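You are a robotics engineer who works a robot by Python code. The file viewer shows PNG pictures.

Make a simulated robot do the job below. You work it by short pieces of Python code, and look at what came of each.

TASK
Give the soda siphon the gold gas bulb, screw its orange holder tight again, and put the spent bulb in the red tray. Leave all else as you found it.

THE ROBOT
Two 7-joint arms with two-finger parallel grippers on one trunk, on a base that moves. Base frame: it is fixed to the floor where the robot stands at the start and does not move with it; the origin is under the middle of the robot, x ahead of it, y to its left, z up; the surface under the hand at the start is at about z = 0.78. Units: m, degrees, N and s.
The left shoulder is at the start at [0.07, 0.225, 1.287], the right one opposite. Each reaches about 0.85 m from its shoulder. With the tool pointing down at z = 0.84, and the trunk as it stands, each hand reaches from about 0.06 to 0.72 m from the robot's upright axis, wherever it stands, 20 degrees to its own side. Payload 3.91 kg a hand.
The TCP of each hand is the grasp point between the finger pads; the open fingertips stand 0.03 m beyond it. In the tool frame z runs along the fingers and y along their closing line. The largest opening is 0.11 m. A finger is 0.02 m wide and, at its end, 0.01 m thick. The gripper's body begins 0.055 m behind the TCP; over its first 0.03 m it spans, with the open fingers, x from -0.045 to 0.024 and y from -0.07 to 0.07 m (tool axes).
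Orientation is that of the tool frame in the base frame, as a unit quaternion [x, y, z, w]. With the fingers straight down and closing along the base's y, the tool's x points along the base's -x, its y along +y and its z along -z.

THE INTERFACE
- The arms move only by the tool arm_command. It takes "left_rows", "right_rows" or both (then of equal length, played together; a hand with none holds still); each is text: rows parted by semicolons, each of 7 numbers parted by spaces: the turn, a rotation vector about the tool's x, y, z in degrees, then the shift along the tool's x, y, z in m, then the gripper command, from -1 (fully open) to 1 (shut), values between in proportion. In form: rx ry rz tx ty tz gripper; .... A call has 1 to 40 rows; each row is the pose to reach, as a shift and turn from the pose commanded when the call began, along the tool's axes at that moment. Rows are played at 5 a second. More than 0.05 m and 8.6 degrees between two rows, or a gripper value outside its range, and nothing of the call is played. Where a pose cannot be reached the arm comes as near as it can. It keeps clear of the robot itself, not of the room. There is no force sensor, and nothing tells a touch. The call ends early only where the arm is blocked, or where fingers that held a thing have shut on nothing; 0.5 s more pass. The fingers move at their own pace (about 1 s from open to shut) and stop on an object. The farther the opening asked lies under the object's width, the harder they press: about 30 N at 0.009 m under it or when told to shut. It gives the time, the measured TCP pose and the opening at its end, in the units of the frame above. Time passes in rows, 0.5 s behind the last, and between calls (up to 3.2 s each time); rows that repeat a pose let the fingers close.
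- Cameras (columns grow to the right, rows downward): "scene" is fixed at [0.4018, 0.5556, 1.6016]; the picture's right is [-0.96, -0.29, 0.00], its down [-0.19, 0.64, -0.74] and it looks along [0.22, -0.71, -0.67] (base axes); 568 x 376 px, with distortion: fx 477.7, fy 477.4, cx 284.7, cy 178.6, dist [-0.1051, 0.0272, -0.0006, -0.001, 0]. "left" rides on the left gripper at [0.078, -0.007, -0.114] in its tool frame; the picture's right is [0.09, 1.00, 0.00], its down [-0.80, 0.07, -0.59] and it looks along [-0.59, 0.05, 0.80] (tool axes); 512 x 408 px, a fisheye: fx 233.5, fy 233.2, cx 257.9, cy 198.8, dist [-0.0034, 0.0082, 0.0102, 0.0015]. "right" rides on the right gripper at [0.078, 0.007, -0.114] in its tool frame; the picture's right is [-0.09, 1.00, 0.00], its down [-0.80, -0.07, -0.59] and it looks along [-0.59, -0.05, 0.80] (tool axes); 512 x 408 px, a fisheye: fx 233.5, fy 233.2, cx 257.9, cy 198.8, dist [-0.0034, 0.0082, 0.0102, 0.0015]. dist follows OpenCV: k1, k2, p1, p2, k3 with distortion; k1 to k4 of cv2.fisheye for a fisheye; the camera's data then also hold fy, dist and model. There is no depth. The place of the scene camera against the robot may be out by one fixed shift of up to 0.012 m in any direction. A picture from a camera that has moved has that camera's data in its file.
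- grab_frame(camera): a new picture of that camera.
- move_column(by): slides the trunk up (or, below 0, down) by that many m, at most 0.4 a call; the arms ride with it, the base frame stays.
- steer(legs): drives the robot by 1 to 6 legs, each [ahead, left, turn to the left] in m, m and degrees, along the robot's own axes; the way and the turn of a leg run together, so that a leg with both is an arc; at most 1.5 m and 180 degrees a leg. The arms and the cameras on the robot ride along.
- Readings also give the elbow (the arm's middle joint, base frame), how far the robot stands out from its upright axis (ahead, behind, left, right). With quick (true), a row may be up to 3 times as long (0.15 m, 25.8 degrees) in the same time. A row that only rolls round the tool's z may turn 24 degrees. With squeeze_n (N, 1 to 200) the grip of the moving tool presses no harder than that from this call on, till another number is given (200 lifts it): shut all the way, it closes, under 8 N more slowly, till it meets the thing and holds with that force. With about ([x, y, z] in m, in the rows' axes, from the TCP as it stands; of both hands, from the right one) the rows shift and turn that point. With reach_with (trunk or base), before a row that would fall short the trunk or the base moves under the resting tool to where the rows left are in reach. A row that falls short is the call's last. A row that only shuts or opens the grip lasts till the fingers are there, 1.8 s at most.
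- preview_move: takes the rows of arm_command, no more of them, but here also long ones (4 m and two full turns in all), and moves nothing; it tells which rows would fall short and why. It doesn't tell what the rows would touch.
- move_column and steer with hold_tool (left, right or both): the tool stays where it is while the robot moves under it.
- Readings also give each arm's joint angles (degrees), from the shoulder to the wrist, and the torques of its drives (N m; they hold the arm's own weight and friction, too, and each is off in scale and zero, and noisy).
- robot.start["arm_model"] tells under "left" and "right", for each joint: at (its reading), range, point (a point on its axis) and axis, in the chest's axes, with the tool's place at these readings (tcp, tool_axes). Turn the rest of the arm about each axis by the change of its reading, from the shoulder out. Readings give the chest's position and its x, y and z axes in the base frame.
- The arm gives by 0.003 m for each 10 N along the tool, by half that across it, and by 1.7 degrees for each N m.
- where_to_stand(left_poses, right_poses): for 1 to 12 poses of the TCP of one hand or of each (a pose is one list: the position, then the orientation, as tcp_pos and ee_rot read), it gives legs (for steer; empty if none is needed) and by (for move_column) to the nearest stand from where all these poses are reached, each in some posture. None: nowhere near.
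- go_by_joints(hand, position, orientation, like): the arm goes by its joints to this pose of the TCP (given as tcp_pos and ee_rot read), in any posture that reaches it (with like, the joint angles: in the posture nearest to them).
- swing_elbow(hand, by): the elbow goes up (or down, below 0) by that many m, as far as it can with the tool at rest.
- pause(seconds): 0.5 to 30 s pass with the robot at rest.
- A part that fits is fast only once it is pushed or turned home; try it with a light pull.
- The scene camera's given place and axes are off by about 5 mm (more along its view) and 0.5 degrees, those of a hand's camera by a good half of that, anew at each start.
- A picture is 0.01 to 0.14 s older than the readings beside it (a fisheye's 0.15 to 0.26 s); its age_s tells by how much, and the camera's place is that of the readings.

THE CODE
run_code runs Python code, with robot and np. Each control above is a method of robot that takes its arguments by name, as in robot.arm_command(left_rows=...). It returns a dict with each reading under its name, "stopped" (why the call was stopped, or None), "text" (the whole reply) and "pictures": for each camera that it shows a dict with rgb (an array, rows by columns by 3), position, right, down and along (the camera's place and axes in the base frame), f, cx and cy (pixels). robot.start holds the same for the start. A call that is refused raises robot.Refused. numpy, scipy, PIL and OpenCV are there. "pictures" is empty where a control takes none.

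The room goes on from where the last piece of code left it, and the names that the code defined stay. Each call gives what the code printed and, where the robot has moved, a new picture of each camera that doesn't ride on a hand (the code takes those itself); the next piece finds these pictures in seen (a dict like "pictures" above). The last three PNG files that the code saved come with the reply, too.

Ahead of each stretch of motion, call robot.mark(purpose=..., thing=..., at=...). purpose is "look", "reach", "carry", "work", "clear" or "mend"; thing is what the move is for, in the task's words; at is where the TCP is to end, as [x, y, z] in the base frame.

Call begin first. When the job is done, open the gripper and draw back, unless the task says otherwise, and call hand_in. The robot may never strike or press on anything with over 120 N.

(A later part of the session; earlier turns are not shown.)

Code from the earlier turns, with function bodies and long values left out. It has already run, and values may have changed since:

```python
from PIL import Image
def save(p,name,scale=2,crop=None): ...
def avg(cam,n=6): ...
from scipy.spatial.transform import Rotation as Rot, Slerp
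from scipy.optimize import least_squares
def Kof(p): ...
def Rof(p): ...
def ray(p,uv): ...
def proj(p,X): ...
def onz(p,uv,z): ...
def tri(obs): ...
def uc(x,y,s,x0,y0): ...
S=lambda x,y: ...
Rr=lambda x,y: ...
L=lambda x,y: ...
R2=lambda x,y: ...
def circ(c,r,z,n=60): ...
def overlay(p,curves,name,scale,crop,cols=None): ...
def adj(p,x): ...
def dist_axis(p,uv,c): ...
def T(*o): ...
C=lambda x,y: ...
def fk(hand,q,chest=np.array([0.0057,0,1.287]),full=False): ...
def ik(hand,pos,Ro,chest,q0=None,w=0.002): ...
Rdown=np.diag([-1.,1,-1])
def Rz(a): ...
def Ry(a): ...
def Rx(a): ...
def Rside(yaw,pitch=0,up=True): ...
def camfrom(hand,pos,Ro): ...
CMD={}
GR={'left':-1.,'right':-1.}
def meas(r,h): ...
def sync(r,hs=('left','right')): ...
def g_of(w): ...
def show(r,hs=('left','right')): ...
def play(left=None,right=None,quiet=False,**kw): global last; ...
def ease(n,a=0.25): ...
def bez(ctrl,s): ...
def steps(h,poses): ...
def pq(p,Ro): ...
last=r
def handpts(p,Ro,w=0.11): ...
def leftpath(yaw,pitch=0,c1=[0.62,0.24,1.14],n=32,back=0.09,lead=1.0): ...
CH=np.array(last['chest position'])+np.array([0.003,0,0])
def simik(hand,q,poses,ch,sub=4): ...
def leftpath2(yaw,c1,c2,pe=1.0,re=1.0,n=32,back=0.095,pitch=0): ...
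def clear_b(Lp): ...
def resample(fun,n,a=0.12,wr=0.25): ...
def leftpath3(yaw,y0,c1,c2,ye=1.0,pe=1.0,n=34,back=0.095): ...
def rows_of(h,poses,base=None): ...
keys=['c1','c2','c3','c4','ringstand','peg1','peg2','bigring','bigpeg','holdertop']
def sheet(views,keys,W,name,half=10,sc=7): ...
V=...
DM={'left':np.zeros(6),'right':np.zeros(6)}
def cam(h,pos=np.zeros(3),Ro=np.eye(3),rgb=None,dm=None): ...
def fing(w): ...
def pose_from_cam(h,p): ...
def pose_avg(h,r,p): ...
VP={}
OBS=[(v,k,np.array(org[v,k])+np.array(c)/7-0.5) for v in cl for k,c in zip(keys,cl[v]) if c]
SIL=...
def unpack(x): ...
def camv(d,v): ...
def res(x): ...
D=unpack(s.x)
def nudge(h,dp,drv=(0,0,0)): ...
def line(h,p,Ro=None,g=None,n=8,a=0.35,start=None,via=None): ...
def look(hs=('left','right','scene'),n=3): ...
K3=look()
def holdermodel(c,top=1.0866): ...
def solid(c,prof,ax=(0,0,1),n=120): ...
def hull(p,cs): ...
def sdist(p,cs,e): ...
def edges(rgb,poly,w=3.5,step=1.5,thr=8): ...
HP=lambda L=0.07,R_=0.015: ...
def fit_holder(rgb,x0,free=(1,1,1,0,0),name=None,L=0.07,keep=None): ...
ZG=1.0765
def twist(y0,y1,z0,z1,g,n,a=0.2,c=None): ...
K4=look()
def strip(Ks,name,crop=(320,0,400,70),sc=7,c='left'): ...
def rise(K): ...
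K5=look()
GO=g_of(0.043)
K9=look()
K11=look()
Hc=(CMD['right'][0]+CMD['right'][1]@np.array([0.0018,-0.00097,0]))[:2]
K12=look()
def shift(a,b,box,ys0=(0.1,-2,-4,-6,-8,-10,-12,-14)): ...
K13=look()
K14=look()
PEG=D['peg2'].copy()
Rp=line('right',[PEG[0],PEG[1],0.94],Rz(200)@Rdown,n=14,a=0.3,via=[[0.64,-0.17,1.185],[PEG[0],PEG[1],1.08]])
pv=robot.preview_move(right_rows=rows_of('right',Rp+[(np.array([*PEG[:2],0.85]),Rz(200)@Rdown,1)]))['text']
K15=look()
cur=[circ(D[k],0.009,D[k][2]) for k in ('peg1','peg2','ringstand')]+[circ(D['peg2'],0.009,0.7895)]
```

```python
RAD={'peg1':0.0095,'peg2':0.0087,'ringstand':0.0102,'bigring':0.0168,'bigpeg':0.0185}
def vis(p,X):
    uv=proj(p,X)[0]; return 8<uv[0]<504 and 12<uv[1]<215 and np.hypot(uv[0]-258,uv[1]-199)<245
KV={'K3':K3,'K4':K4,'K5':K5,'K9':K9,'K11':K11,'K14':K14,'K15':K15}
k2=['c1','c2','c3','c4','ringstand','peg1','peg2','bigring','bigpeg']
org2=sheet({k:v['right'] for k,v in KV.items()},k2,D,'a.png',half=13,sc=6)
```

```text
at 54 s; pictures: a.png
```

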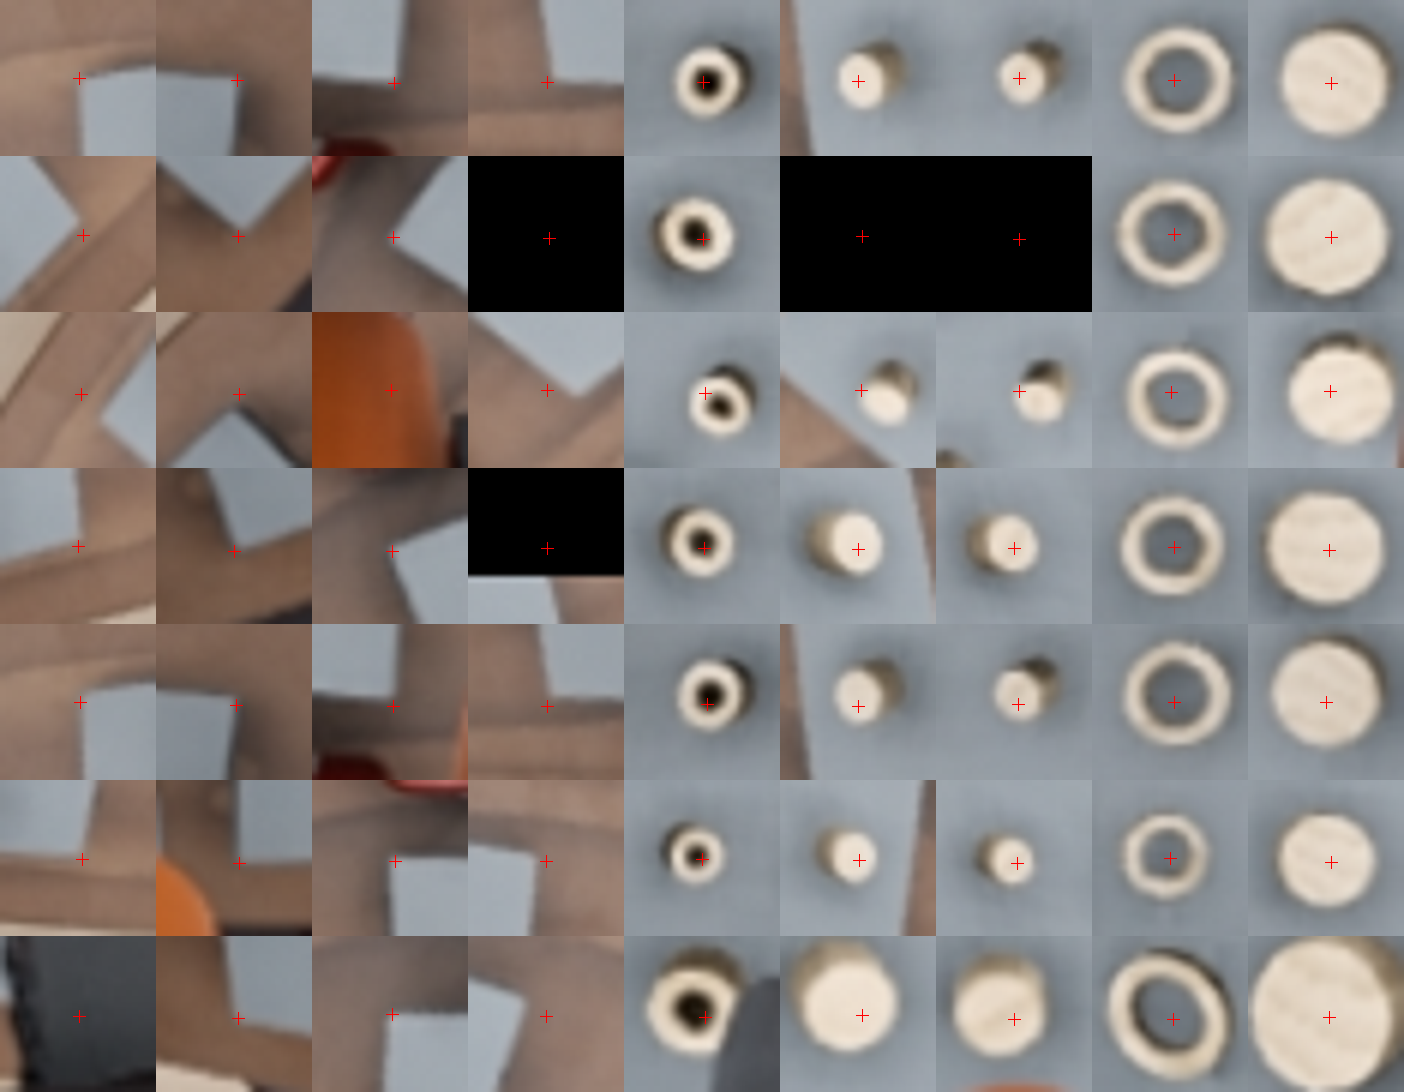

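```python
cl2={'K3':[(80,80),(240,78),(397,81),(552,82),(707,82),(861,81),(1022,79),(1178,79),(1335,82)],
'K9':[(82,541),(238,551),(392,546),None,(702,542),(856,544),(1012,545),(1173,546),(1327,548)],
'K11':[(81,694),(236,696),(395,698),(551,697),(709,696),(859,697),(1018,696),(1177,693),(1327,694)],
'K14':[(82,853),(239,862),(391,856),(536,854),(696,856),(854,857),(1011,860),(1166,856),(1327,860)],
'K15':[None,(234,1018),(385,1013),(527,1001),(693,1010),(849,1003),(999,1012),(1168,1016),(1322,1015)]}
for v in cl2:
    k=KV[v]['right']; VP[v]=('right',(k['avg'][0]*2+k['cmd'][0])/3,k['avg'][1])
    OBS+=[(v,kk,np.array(org2[v,kk])+np.array(c)/6-0.5) for kk,c in zip(k2,cl2[v]) if c]
SIL=[q for q in SIL if q[2]=='h']
vn=list(VP)
x0=np.concatenate([D['S'],D['right'],D['left'],D['f'],[0.608,0.021,0.0475,0.027,0.015],np.zeros(6*len(vn))]+[D[k] for k in keys])
s=least_squares(res,x0,x_scale=0.01); D2=unpack(s.x); print(s.cost,len(s.fun)-len(x0))
for k,v in D2.items(): print(k,v.round(4) if len(v)!=6 else ((v[:3]*1000).round(1),np.degrees(v[3:]).round(2)))
for v in cl2: print(v,((VP[v][1]+D2[v][:3]-KV[v]['right']['cmd'][0])*1000).round(1),Rot.from_matrix(Rot.from_rotvec(D2[v][3:]).as_matrix()@VP[v][2]@KV[v]['right']['cmd'][1].T).as_rotvec(degrees=True).round(2))
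D=D2; DM['left'],DM['right']=D['left'],D['right']
for K in (K14,K15):
  for L_ in (0.068,0.069,0.07): print(L_,fit_holder(K['right']['rgb'],[0,0,-0.0102,0,0],free=(1,1,1,0,1),L=L_))
```

```text
52.696086136661194 208
S (array([2.6, 1.9, 0.5]), array([ 0.49,  0.14, -0.13]))
right (array([-0.5, -0.6,  2.8]), array([-0.18, -0.3 , -0.08]))
left (array([ 0.9, -3. , -1.1]), array([-0.04, -0.08, -0.09]))
f [0.0092 0.0009 0.0289]
b [ 1.06890e+00  1.54031e+01  5.53210e+00 -4.42700e+00  1.50000e-02]
L0 (array([-0.1,  0.5, -0.5]), array([0.03, 0.03, 0.02]))
R0 (array([-0.2,  0.6,  0.4]), array([0.01, 0.03, 0.04]))
L1 (array([-0.3, -0.1,  0. ]), array([0.05, 0.02, 0.01]))
R1 (array([-0.2, -0.1, -0.9]), array([0.01, 0.  , 0.02]))
L2 (array([ 0.3,  0.1, -0.2]), array([0.03, 0.05, 0.07]))
R2 (array([ 0.2, -0.1,  0.1]), array([0.04, 0.01, 0.01]))
K3 (array([ 0. , -0.1,  0.3]), array([-0.01, -0.01, -0.06]))
K9 (array([-0.2,  0.5, -0.1]), array([ 0.08, -0.02, -0.01]))
K11 (array([0.6, 0.1, 0.1]), array([-0.  , -0.08,  0.03]))
K14 (array([0.2, 0.1, 0.2]), array([-0.03, -0.05, -0.07]))
K15 (array([-0.3, -1.5,  0.5]), array([-0.08,  0.02,  0.04]))
c1 [ 0.5278 -0.3519  0.7884]
c2 [ 0.5162 -0.083   0.7889]
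c3 [ 0.7244 -0.0744  0.7893]
c4 [ 0.7357 -0.3437  0.7897]
ringstand [ 0.5961 -0.2145  0.8019]
peg1 [ 0.6653 -0.3119  0.8032]
peg2 [ 0.6629 -0.2517  0.8035]
bigring [ 0.5919 -0.1148  0.7947]
bigpeg [ 0.6573 -0.1219  0.801 ]
holdertop [ 0.6244 -0.0333  1.0863]
K3 [-0.7 -0.4 -0.4] [-0.06 -0.16 -0.1 ]
K9 [ 0.5  0.8 -0.8] [ 0.03  0.15 -0.24]
K11 [0.9 0.9 0.5] [-0.11 -0.23  0.02]
K14 [ 0.1 -0.3  0.9] [ 0.03  0.1  -0.14]
K15 [-0.2 -1.1  1.6] [-0.04  0.04 -0.38]
0.068 (array([ 7.300e-01,  1.000e-02, -1.169e+01,  0.000e+00,  3.450e+00]), 0.27, 139)
0.069 (array([ 2.800e-01, -1.000e-02, -1.123e+01,  0.000e+00,  2.610e+00]), 0.27, 138)
0.07 (array([ -0.2 ,  -0.12, -10.72,   0.  ,   3.69]), 0.24, 136)
0.068 (array([-0.02,  0.15, -9.88,  0.  ,  1.5 ]), 0.32, 137)
0.069 (array([-0.55,  0.12, -9.34,  0.  , -0.05]), 0.3, 134)
0.07 (array([-1.02,  0.1 , -8.86,  0.  , -0.7 ]), 0.25, 136)
at 54 s; pictures: none, as the robot has not moved
```

```python
nudge('right',[0,-0.0003,0.0010],[0,0,-0.15]); Hc=Hc+np.array([0,-0.0003]); ZG+=0.001
PEG=np.array([0.6631,-0.2510,0.8483])
robot.mark(purpose="carry",thing="orange holder",at=list(map(float,PEG)))
r=play(right=line('right',PEG,Rz(200)@Rdown,n=9,a=0.45,via=[[*PEG[:2],0.92],[*PEG[:2],0.87]]))
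K16=look(('right','scene'))
print(fit_holder(K16['right']['rgb'],[0,0,-0.0102,0,0],free=(1,1,0,0,0),name='a.png'))
print(shift(K15['right']['rgb'],K16['right']['rgb'],(236,170,280,205),(0.1,)))
overlay(K16['scene'],[circ(PEG,0.015,0.7893)],'b.png',10,(245,130,345,230));
```

```text
t 56.1 stopped None
left [0.6034 0.0222 0.9119] err mm [ 0.  -0.   0.4] rot err [-0.05  0.   -0.19] open 0.0933
   q [20.1, 28.7, -87.0, 92.4, 62.7, -9.6, -148.6] tau [7.28, -0.73, 3.01, 6.99, 0.62, 0.31, 0.1] elbow [0.2853, 0.35, 1.0314]
right [ 0.6614 -0.2514  0.8516] err mm [-1.7 -0.4  3.3] rot err [-0.13  0.09  0.04] open 0.0292
   q [89.2, 32.6, -124.8, 73.6, -55.8, 8.7, -66.3] tau [13.7, -1.25, 5.67, -1.83, 0.27, 0.02, 0.03] elbow [0.4494, -0.3757, 1.2708]
right cam-pose err mm [-0.6 -0.3  2.5] [-0.09  0.13  0.16]
(array([ -0.26,   0.09, -10.2 ,   0.  ,   0.  ]), 0.26, 133)
[ 0.05301548 -0.05050404]
at 56 s; pictures: scene, a.png, b.png
```

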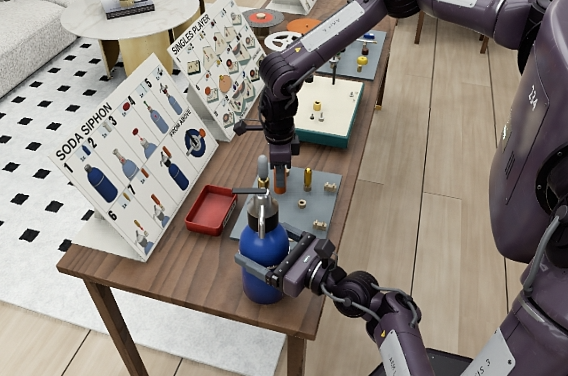

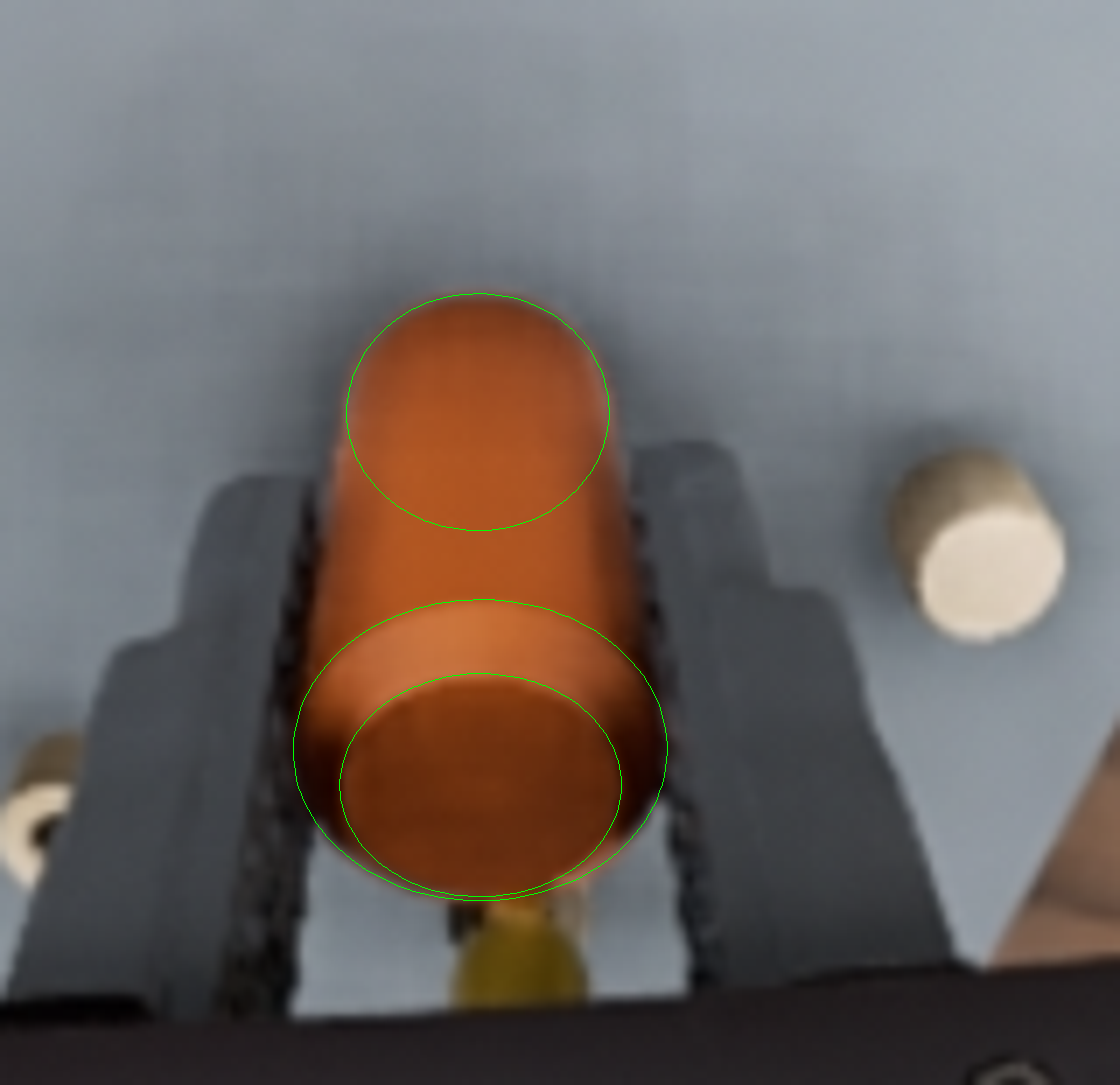

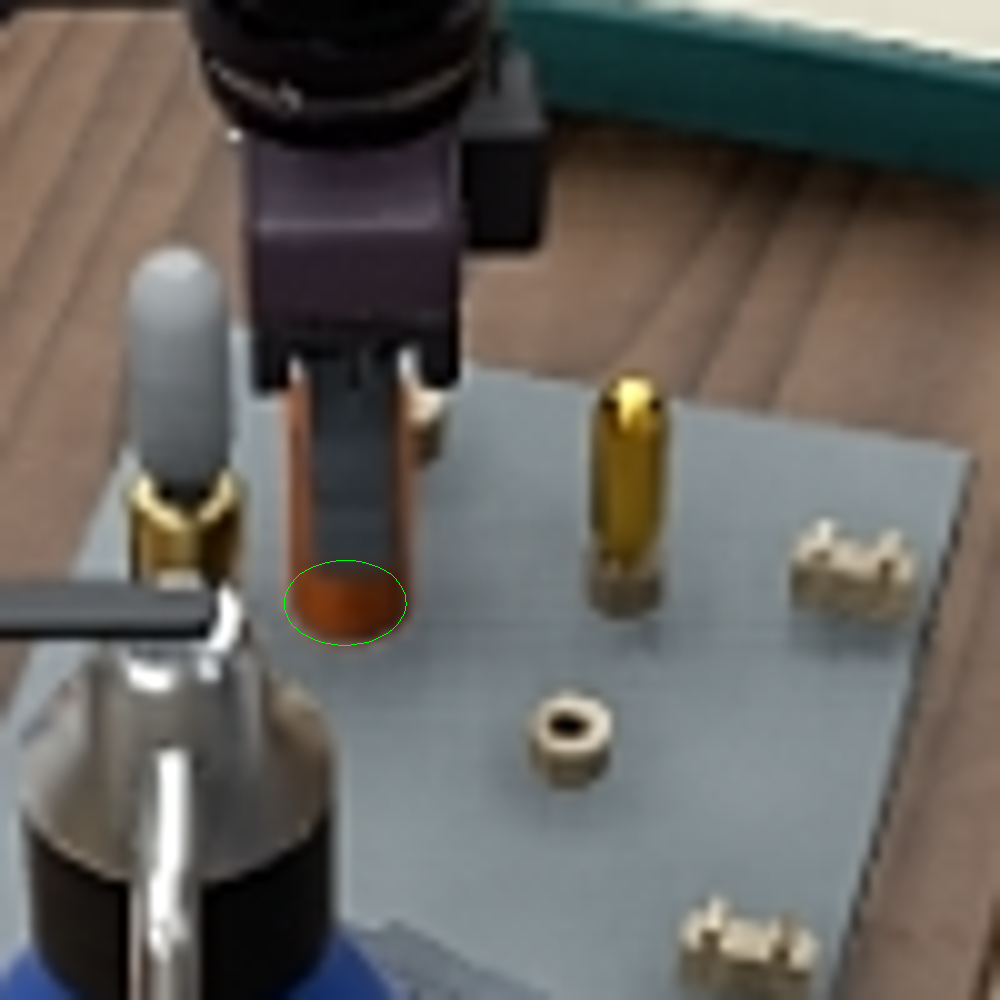

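```python
robot.mark(purpose="clear",thing="orange holder",at=list(map(float,PEG)))
r=play(right=[(*CMD['right'],GO)])
K17=look(('right',),2); print(shift(K16['right']['rgb'],K17['right']['rgb'],(240,170,276,205),(0.1,)))
robot.mark(purpose="reach",thing="spent bulb",at=[*map(float,Hc),1.075])
Rp=line('right',[*Hc,1.125],Rz(200)@Rdown,g_of(0.04),n=15,a=0.3,via=[[*PEG[:2],1.03],[0.65,-0.22,1.16],[*(Hc+[0.002,-0.03]),1.16]])
Rp=[(p,Ro,GO if p[2]<0.95 else g_of(0.038)) for p,Ro,g in Rp]
print(np.array([p for p,_,_ in Rp]).round(3),steps('right',Rp))
pv=robot.preview_move(right_rows=rows_of('right',Rp))['text']; print(pv); assert 'every row' in pv and steps('right',Rp)[0]<0.05
r=play(right=Rp)
K18=look()
save(K18['right'],'a.png',7,(190,80,350,235))
```

```text
t 56.9 stopped None
left [0.6034 0.0222 0.9119] err mm [ 0.  -0.   0.4] rot err [ 0.04  0.07 -0.09] open 0.0933
   q [20.1, 28.8, -87.0, 92.5, 62.8, -9.6, -148.7] tau [7.17, -0.64, 2.78, 7.04, 0.59, 0.25, 0.12] elbow [0.2876, 0.351, 1.034]
right [ 0.6614 -0.2509  0.8487] err mm [-1.7  0.1  0.4] rot err [-0.11 -0.02  0.15] open 0.0432
   q [89.0, 32.8, -124.8, 73.8, -55.5, 8.3, -66.2] tau [16.43, 0.18, 6.57, -2.52, 0.18, -0.17, 0.01] elbow [0.4514, -0.3742, 1.2716]
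right cam-pose err mm [-1.3  0.7  1.1] [0.02 0.03 0.16]
[0.69399844 1.34782912]
[[ 0.663 -0.251  0.856]
 [ 0.663 -0.251  0.878]
 [ 0.662 -0.249  0.914]
 [ 0.661 -0.244  0.961]
 [ 0.658 -0.233  1.013]
 [ 0.654 -0.216  1.057]
 [ 0.649 -0.192  1.092]
 [ 0.643 -0.164  1.117]
 [ 0.638 -0.133  1.134]
 [ 0.632 -0.101  1.141]
 [ 0.628 -0.071  1.141]
 [ 0.625 -0.051  1.136]
 [ 0.624 -0.04   1.13 ]
 [ 0.623 -0.035  1.126]
 [ 0.623 -0.034  1.125]] (np.float64(0.05393462149807012), np.float64(0.0))
every row is in reach
Traceback (most recent call last):
  File "code38", line 9, in <module>
    pv=robot.preview_move(right_rows=rows_of('right',Rp))['text']; print(pv); assert 'every row' in pv and steps('right',Rp)[0]<0.05
                                                                                     ^^^^^^^^^^^^^^^^^^^^^^^^^^^^^^^^^^^^^^^^^^^^^^^
AssertionError
at 57 s; pictures: scene
```

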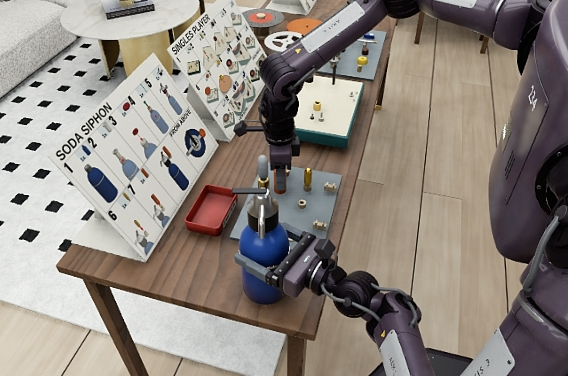

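```python
def path(h,p,Ro=None,g=None,n=8,a=0.3,via=None,start=None,rs=(0,1),rv=None,wr=0.25):
    p0,R0,g0=start or (*CMD[h],GR[h]); Ro=R0 if Ro is None else Ro; g=g0 if g is None else g
    rv=Rot.from_matrix(Ro@R0.T).as_rotvec() if rv is None else np.radians(rv)
    def f(s):
        u=np.clip((s-rs[0])/(rs[1]-rs[0]),0,1)
        return (bez([p0]+(via or [])+[p],s),Rot.from_rotvec(rv*u).as_matrix()@R0,g0+(g-g0)*u)
    return resample(f,n,a,wr)
Rp=path('right',[*Hc,1.125],Rz(200)@Rdown,g_of(0.038),n=15,via=[[*PEG[:2],1.03],[0.65,-0.21,1.15],[*(Hc+[0.003,-0.04]),1.155]],rs=(0.2,0.5))
print(steps('right',Rp))
r=play(right=Rp)
K18=look()
BP=[(0.009*(1-np.cos(t)),max(0.009*np.sin(t),1e-4)) for t in np.linspace(0,np.pi/2,8)]+[(0.047,0.009),(0.055,0.0045),(0.065,0.0043)]
overlay(K18['right'],solid([*Hc,1.081],BP[::2]+BP[-2:],(0,0,-1))+[circ(Hc,0.011,1.026)],'a.png',9,(200,80,320,190));
overlay(K18['scene'],solid([*Hc,1.081],BP[::2]+BP[-2:],(0,0,-1))+[circ(Hc,0.011,1.026)]+solid([0.5985,-0.2745,0.857],BP[::2]+BP[-2:],(0,0,-1)),'b.png',12,(245,130,325,210));
```

```text
(np.float64(0.04062422117335397), np.float64(0.0))
t 61.1 stopped None
left [0.6034 0.0222 0.9119] err mm [ 0.  -0.   0.4] rot err [-0.05 -0.    0.16] open 0.0933
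   q [20.1, 28.6, -87.0, 92.5, 62.8, -9.7, -148.8] tau [7.38, 0.36, 3.22, 7.27, 0.81, 0.15, 0.07] elbow [0.2857, 0.348, 1.0316]
right [ 0.622  -0.0336  1.1257] err mm [-1.1  0.1  0.7] rot err [-0.21 -0.15  0.04] open 0.0371
   q [125.0, 10.6, -118.6, 89.1, -69.5, 34.2, -34.1] tau [15.29, 1.77, 6.29, -6.74, 0.13, -0.17, 0.02] elbow [0.4384, -0.2621, 1.4498]
left cam-pose err mm [-0.7 -0.7  0.6] [ 0.1  -0.06 -0.06]
right cam-pose err mm [ 0.8 -0.6  0.9] [-0.24 -0.34  0.05]
at 61 s; pictures: scene, a.png, b.png
```

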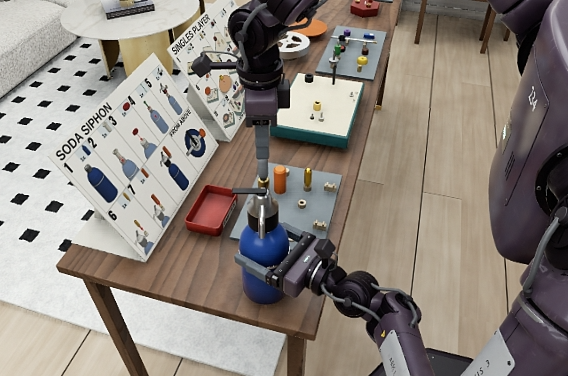

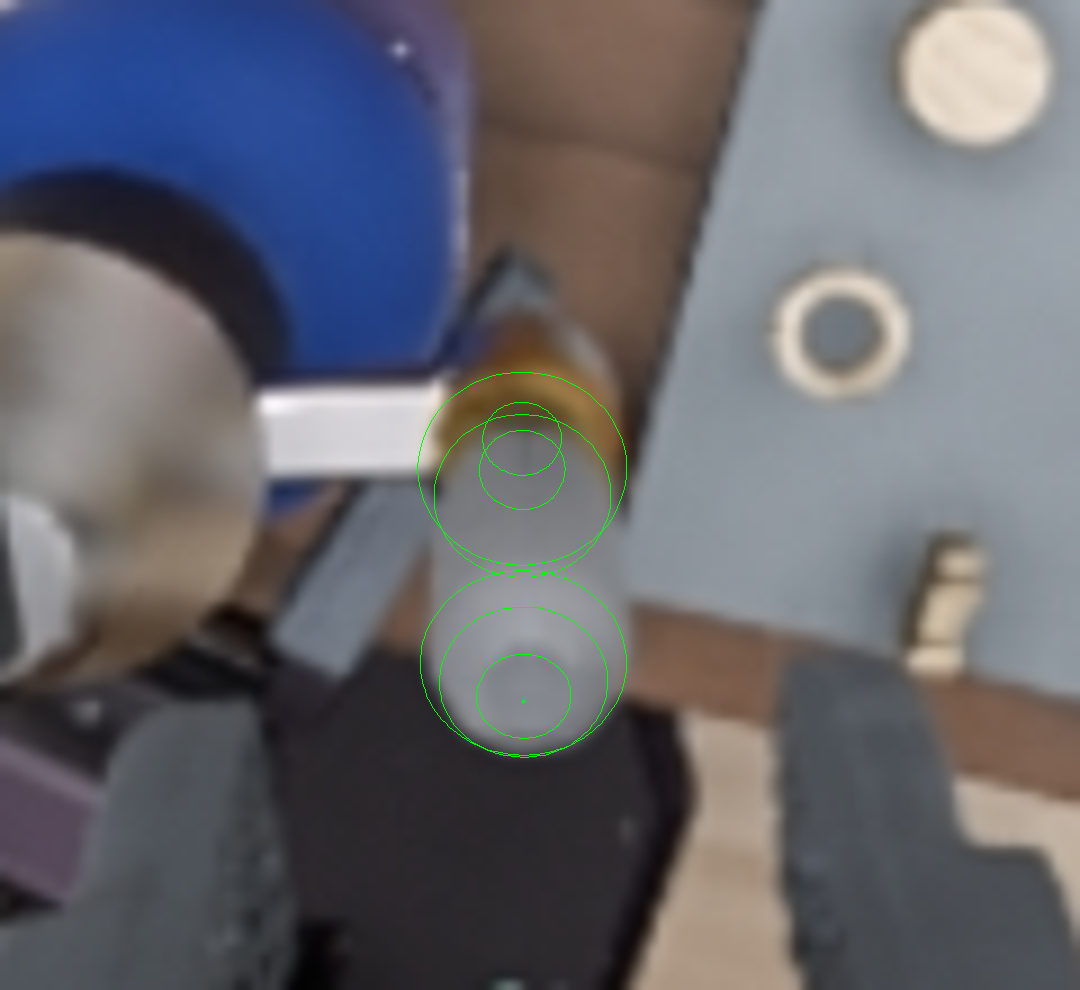

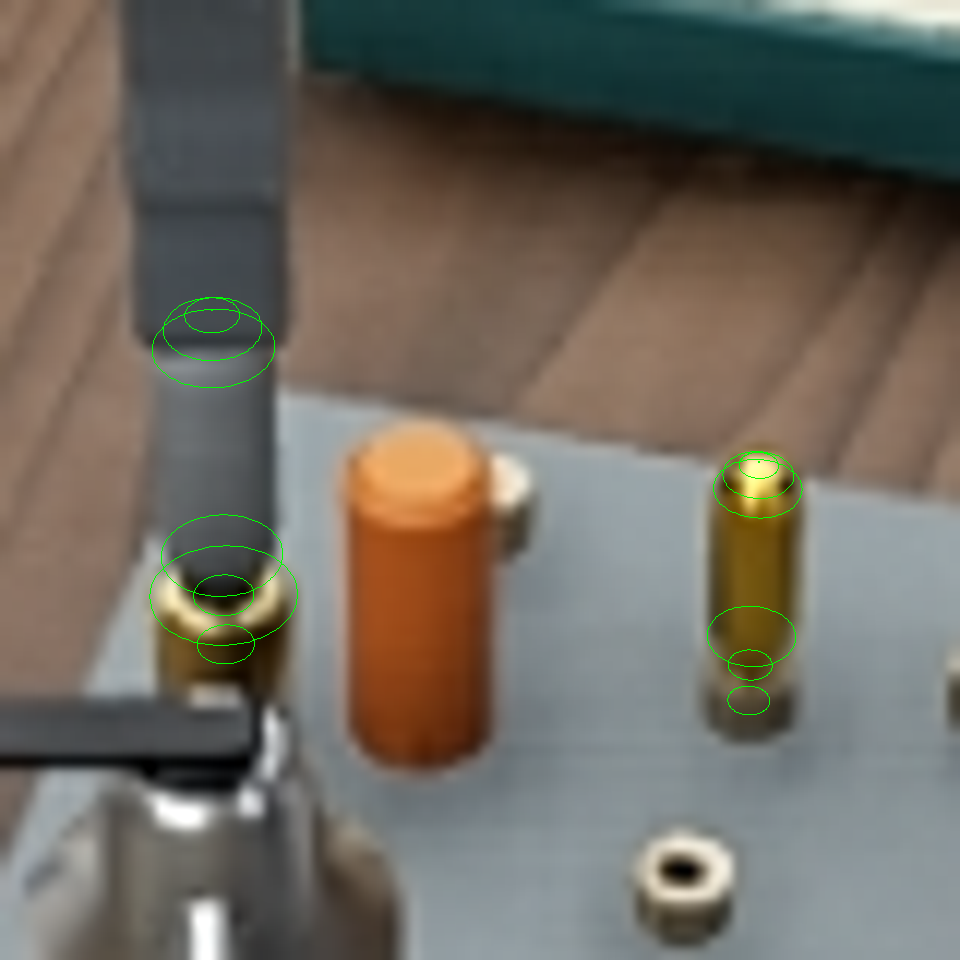

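```python
R200=Rz(200)@Rdown
IN=np.array([*Hc,1.079])+R200@np.array([0,0.0004,0])
robot.mark(purpose="reach",thing="spent bulb",at=list(map(float,IN)))
Rp=line('right',IN,R200,g_of(0.03),n=5)+[(IN,R200,1)]
r=play(right=Rp)
K19=look()
overlay(K19['right'],solid([*IN[:2],1.081],BP[::2]+BP[-2:],(0,0,-1))+[circ(IN,0.0105,1.026)],'a.png',9,(200,100,320,210)); strip([K18,K19],'b.png',sc=9)
```

```text
t 63.1 stopped None
left [0.6034 0.0222 0.9119] err mm [ 0.  -0.   0.4] rot err [ 0.04  0.07 -0.09] open 0.0933
   q [20.1, 28.6, -87.0, 92.5, 62.8, -9.7, -148.8] tau [7.67, 0.29, 3.33, 7.2, 0.85, 0.14, 0.09] elbow [0.2857, 0.348, 1.0316]
right [ 0.622  -0.0337  1.0794] err mm [-1.2  0.3  0.4] rot err [-0.36  0.05 -0.08] open 0.0165
   q [119.9, 10.5, -120.0, 89.6, -66.4, 29.3, -32.6] tau [15.24, 1.9, 6.64, -6.6, -0.04, -0.21, -0.02] elbow [0.4534, -0.2621, 1.4279]
left cam-pose err mm [-0.8 -0.7  0.7] [ 0.1  -0.03 -0.06]
right cam-pose err mm [0.9 0.3 1.1] [-0.26  0.07  0.09]
at 63 s; pictures: scene, a.png, b.png
```

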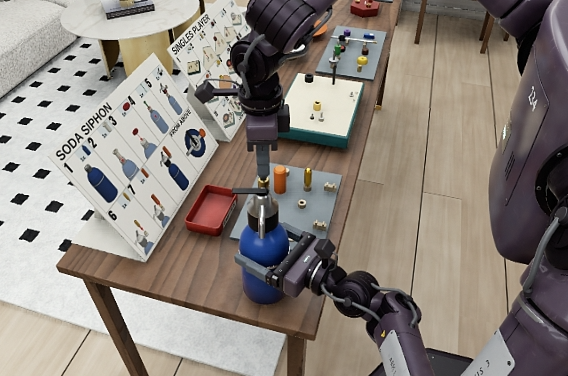

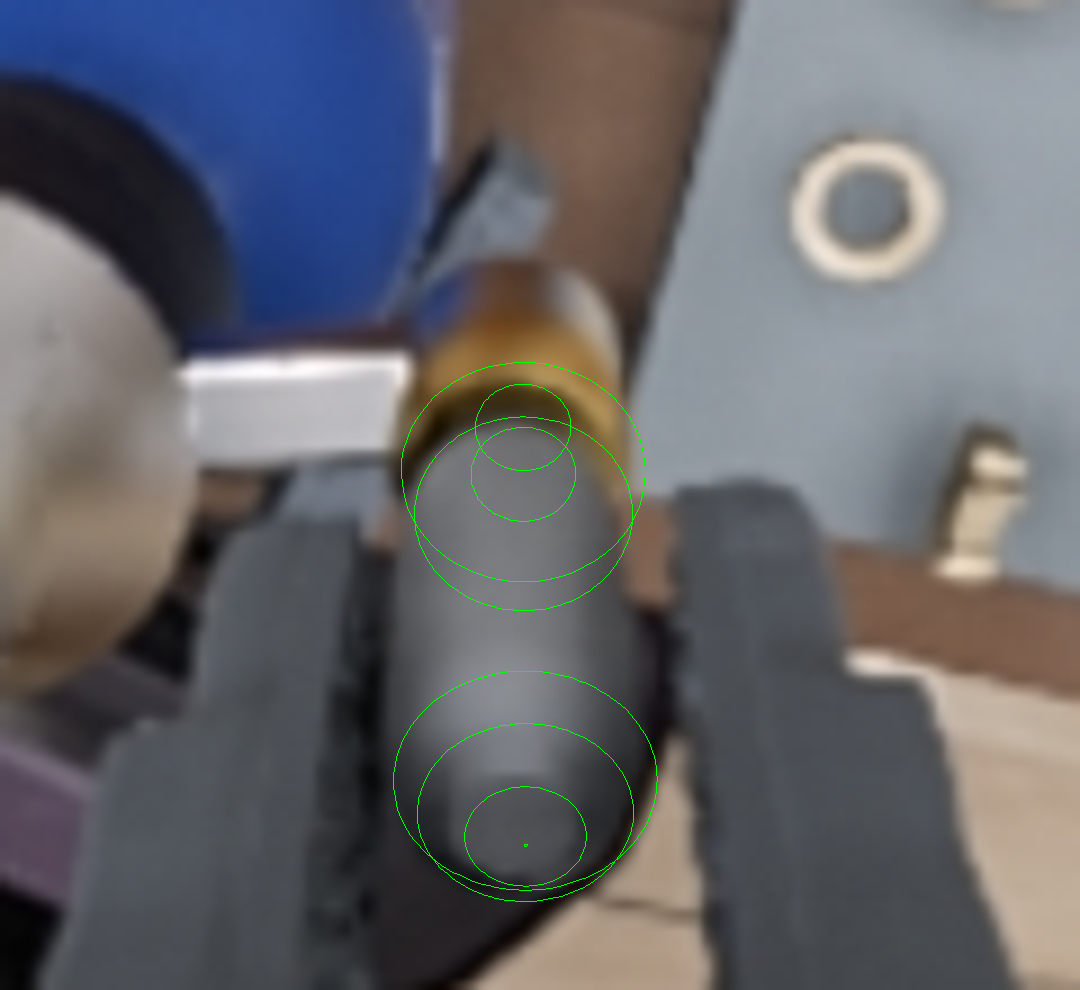

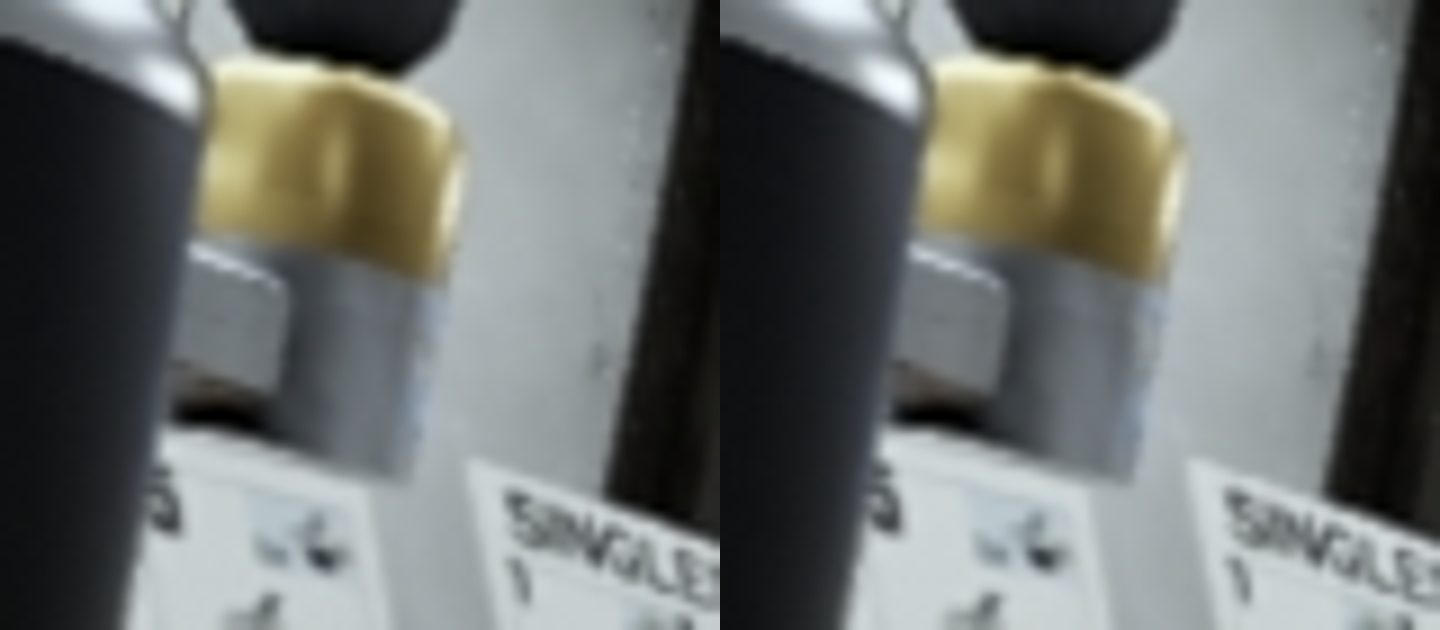

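```python
robot.mark(purpose="carry",thing="spent bulb",at=[0.775,-0.14,0.83])
r=play(right=line('right',IN+[0,0,0.013],R200,n=3))
K20=look()
overlay(K20['right'],[],'a.png',9,(200,100,320,210)); strip([K19,K20],'b.png',sc=9); overlay(K20['scene'],[],'c.png',14,(240,140,290,200));
```

```text
t 64.2 stopped None
left [0.6034 0.0222 0.9119] err mm [ 0.  -0.   0.4] rot err [-0.06 -0.08 -0.01] open 0.0933
   q [20.1, 28.6, -87.0, 92.5, 62.8, -9.7, -148.8] tau [7.77, 0.45, 3.27, 7.18, 0.79, 0.21, 0.07] elbow [0.2857, 0.348, 1.0316]
right [ 0.6217 -0.0338  1.0929] err mm [-1.5  0.2  0.9] rot err [-0.36  0.05 -0.08] open 0.0161
   q [121.2, 10.6, -119.4, 89.5, -67.5, 30.5, -33.1] tau [15.96, 1.39, 6.79, -6.27, 0.1, -0.15, -0.02] elbow [0.4482, -0.2647, 1.4318]
left cam-pose err mm [-0.7 -0.7  0.7] [ 0.1  -0.04 -0.06]
right cam-pose err mm [ 1.  -0.2 -0.2] [-0.37 -0.07  0.06]
at 64 s; pictures: scene, a.png, b.png, c.png
```

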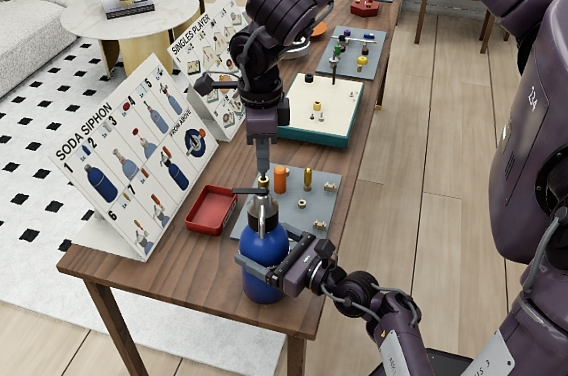

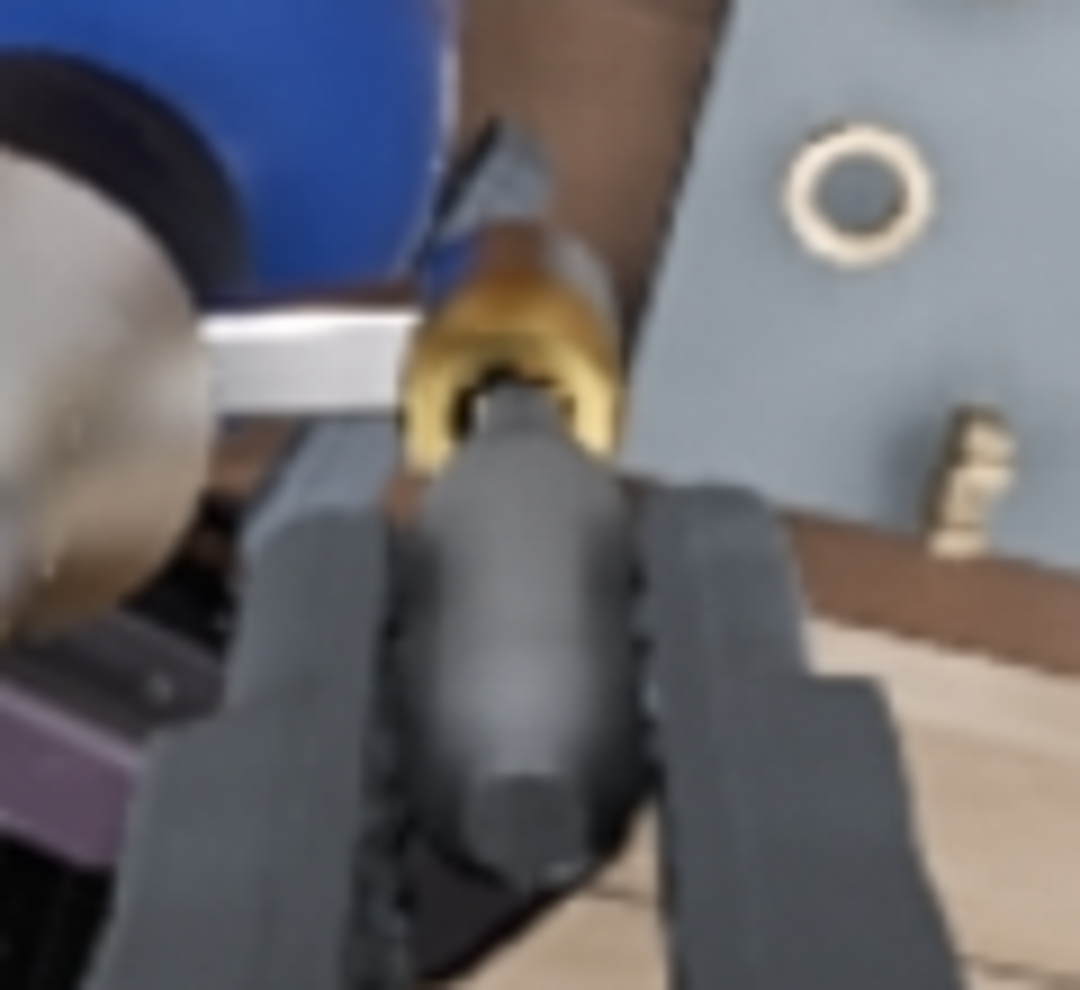

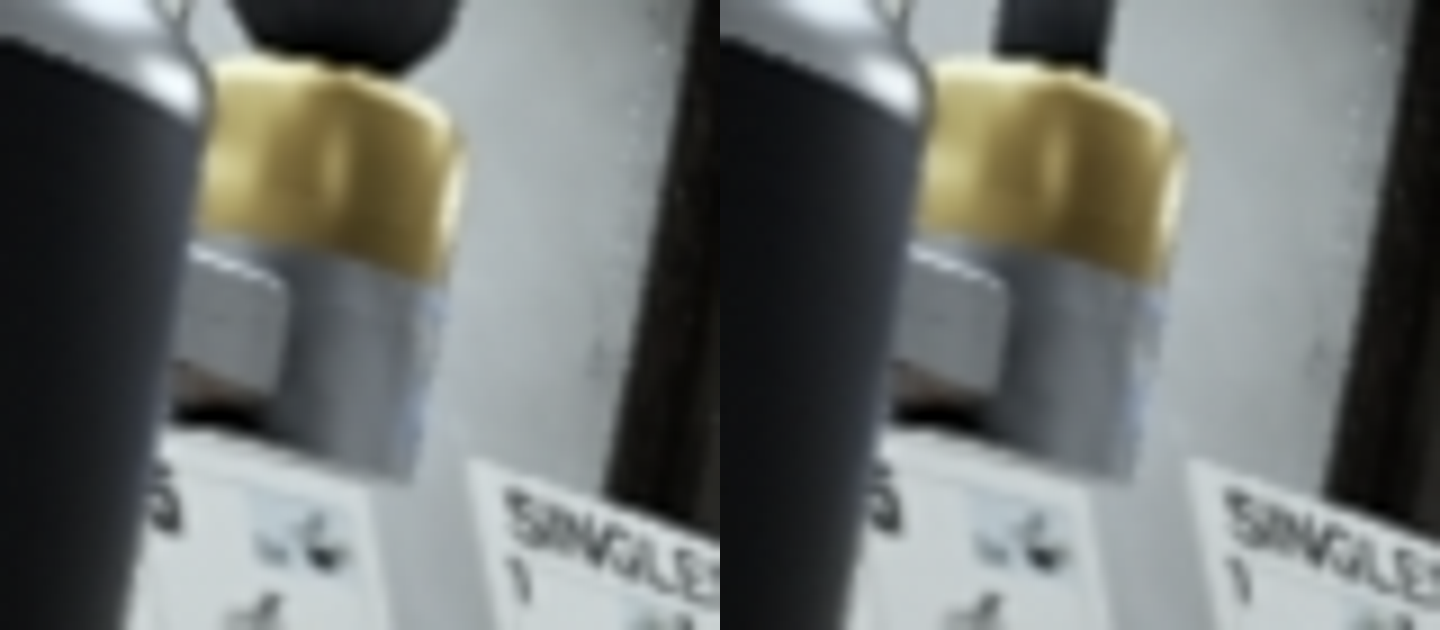

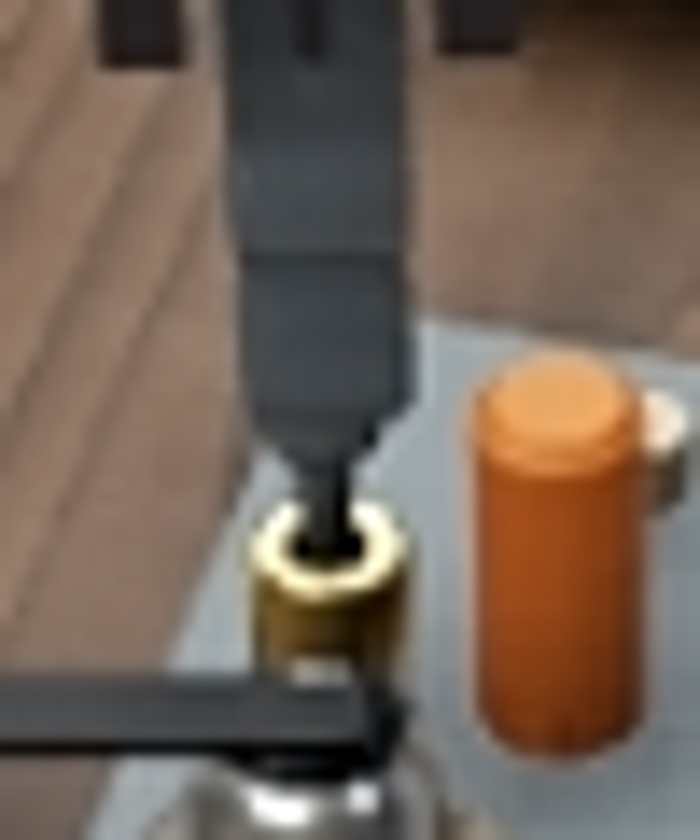

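```python
CS={v:camv(D,v) for v in ['R0','R1','R2','L0','L1','L2','S']}
for v in CS: CS[v]['rgb']=V[v]['rgb']
print(tri([(CS['S'],S(222,350)[1]),(CS['R0'],Rr(470,768)[1])]),tri([(CS['S'],S(70,600)[1]),(CS['R0'],Rr(728,745)[1])]),tri([(CS['S'],S(315,655)[1]),(CS['R0'],Rr(735,598)[1])]))
print('floor corner',tri([(CS['S'],S(232,402)[1]),(CS['R0'],Rr(476,733)[1])]))
def rect(x0,x1,y0,y1,z): 
    c=np.array([[x0,y0,z],[x1,y0,z],[x1,y1,z],[x0,y1,z],[x0,y0,z]]); return np.vstack([np.linspace(a,b,10) for a,b in zip(c[:-1],c[1:])])
TR=[rect(0.746,0.835,-0.2,-0.069,0.81),rect(0.749,0.832,-0.197,-0.072,0.787)]
ims=[]
for v in ('R1','L1','S'):
    u=proj(CS[v],[0.79,-0.135,0.8])[0].round().astype(int); ims.append(overlay(CS[v],TR,None,7,(u[0]-34,u[1]-34,u[0]+34,u[1]+34)))
im=Image.new('RGB',(476*3,476)); [im.paste(t,(476*i,0)) for i,t in enumerate(ims)]; im.save('a.png')
RT=Rz(20)@Ry(-50)@Rz(180)@Rdown
TT=np.array([0.818,-0.118,0.792])-0.063*RT[:,2]; print(TT)
p0=CMD['right'][0]
Rp=path('right',TT+[0,0,0.05],RT,n=16,via=[p0+[0,0,0.09],[0.70,-0.13,1.15],TT+[0,0,0.17]],rs=(0.2,0.95))
print(np.array([p for p,_,_ in Rp]).round(3),steps('right',Rp))
print(robot.preview_move(right_rows=rows_of('right',Rp+[(TT,RT,1)]))['text'])
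qs=simik('right',last['right_joint angles'],Rp+[(TT,RT,1)],CH); print(qs[::4].round(0)); print(fk('right',qs[-1],CH,True)[2].round(3))
```

```text
(array([ 0.8325, -0.1975,  0.8101]), [[-0.3, -0.3], [0.0, -0.3]]) (array([ 0.8274, -0.0692,  0.8156]), [[0.2, 0.1], [-0.0, 0.1]]) (array([ 0.745 , -0.0724,  0.8137]), [[-0.1, -0.1], [0.0, -0.2]])
floor corner (array([ 0.8276, -0.1922,  0.7898]), [[0.2, 0.1], [-0.0, 0.2]])
[ 0.77264968 -0.13450617  0.83249562]
[[ 0.623 -0.034  1.096]
 [ 0.624 -0.035  1.109]
 [ 0.631 -0.043  1.127]
 [ 0.645 -0.058  1.137]
 [ 0.663 -0.074  1.133]
 [ 0.683 -0.09   1.118]
 [ 0.702 -0.104  1.096]
 [ 0.72  -0.114  1.07 ]
 [ 0.735 -0.122  1.04 ]
 [ 0.748 -0.128  1.009]
 [ 0.759 -0.132  0.976]
 [ 0.766 -0.133  0.944]
 [ 0.77  -0.134  0.918]
 [ 0.772 -0.134  0.899]
 [ 0.773 -0.135  0.887]
 [ 0.773 -0.135  0.882]] (np.float64(0.03493674301361162), np.float64(6.49633747128637))
every row is in reach
[[ 121.   11. -119.   90.  -67.   31.  -33.]
 [ 126.   19. -121.   92.  -65.   26.  -38.]
 [ 114.   32. -129.   97.  -40.   -4.  -45.]
 [  94.   32. -136.   87.   -6.  -22.  -60.]
 [  81.   25. -139.   73.    5.  -22.  -62.]]
[[ 0.195 -0.155  1.288]
 [ 0.195 -0.225  1.288]
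 [ 0.276 -0.263  1.276]
 [ 0.467 -0.34   1.232]
 [ 0.602 -0.223  1.009]
 [ 0.636 -0.184  0.955]
 [ 0.675 -0.17   0.919]]
at 64 s; pictures: scene, a.png
```

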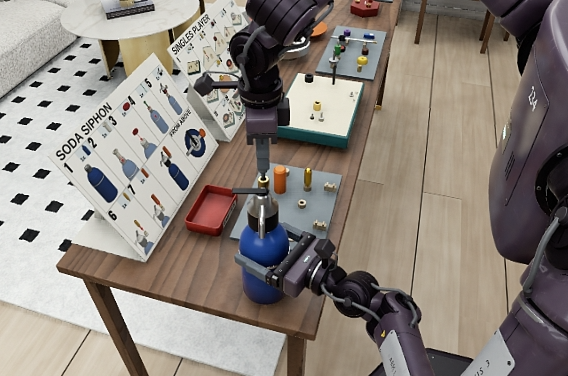

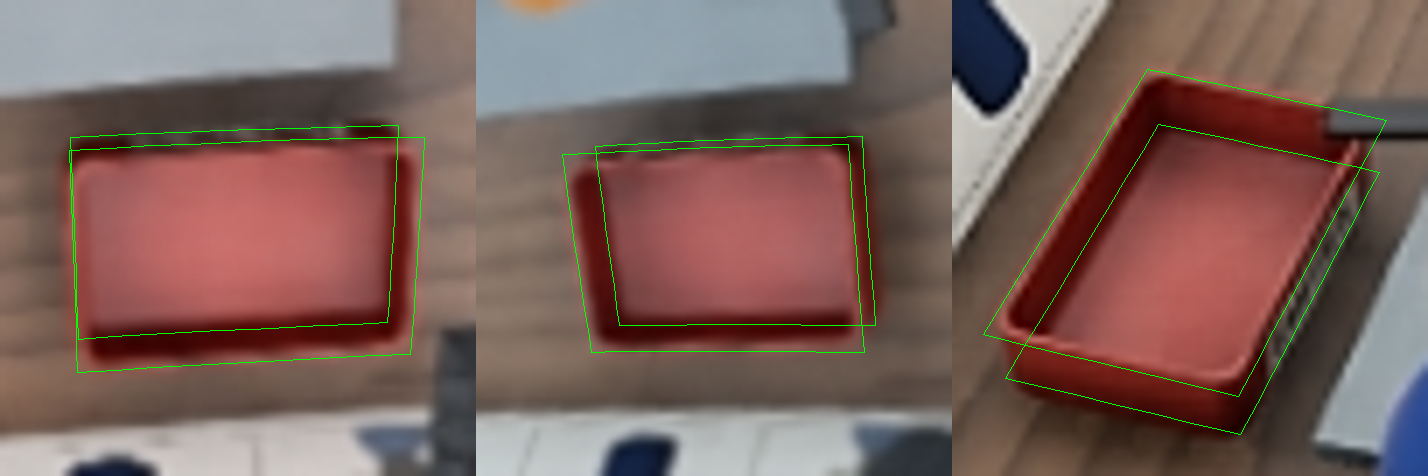

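```python
TT=np.array([0.817,-0.118,0.7925])-0.066*RT[:,2]; print(TT)
Rp=path('right',TT,RT,n=19,a=0.35,via=[p0+[0,0,0.09],[0.71,-0.14,1.16],TT+[0,0,0.2]],rs=(0.2,0.9))
pv=robot.preview_move(right_rows=rows_of('right',Rp))['text']; print(pv,steps('right',Rp)); assert 'every row' in pv
robot.mark(purpose="carry",thing="spent bulb",at=list(map(float,TT)))
r=play(right=Rp)
K21=look()
TR=[rect(0.747,0.832,-0.198,-0.07,0.811),rect(0.752,0.827,-0.193,-0.075,0.787)]
overlay(K21['right'],TR,'a.png',3.5,(90,30,430,260)); overlay(K21['scene'],[],'b.png',6,(170,110,345,260)); overlay(K21['left'],[],'c.png',5,(320,0,512,260));
```

```text
[ 0.76949014 -0.13529217  0.83492398]
every row is in reach (np.float64(0.036517199379453066), np.float64(6.526514307892114))
t 68.9 stopped None
left [0.6034 0.0222 0.9119] err mm [ 0.  -0.   0.4] rot err [0.04 0.07 0.07] open 0.0933
   q [21.0, 28.8, -88.1, 92.6, 63.5, -10.4, -148.4] tau [7.19, -0.23, 3.13, 6.91, 0.8, 0.2, -0.02] elbow [0.2868, 0.3516, 1.0316]
right [ 0.7695 -0.1356  0.8351] err mm [ 0.  -0.3  0.2] rot err [-0.1  -0.13  0.15] open 0.016
   q [74.0, 32.1, -122.4, 75.1, 1.1, -21.7, -76.1] tau [15.33, -0.36, 7.91, -1.45, 1.3, -0.36, -0.06] elbow [0.4416, -0.3701, 1.204]
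left cam-pose err mm [-0.8 -0.7  0.7] [ 0.12  0.02 -0.05]
right cam-pose err mm [ 0.9 -0.7  0.8] [-0.07 -0.12  0.31]
at 69 s; pictures: scene, a.png, b.png, c.png
```

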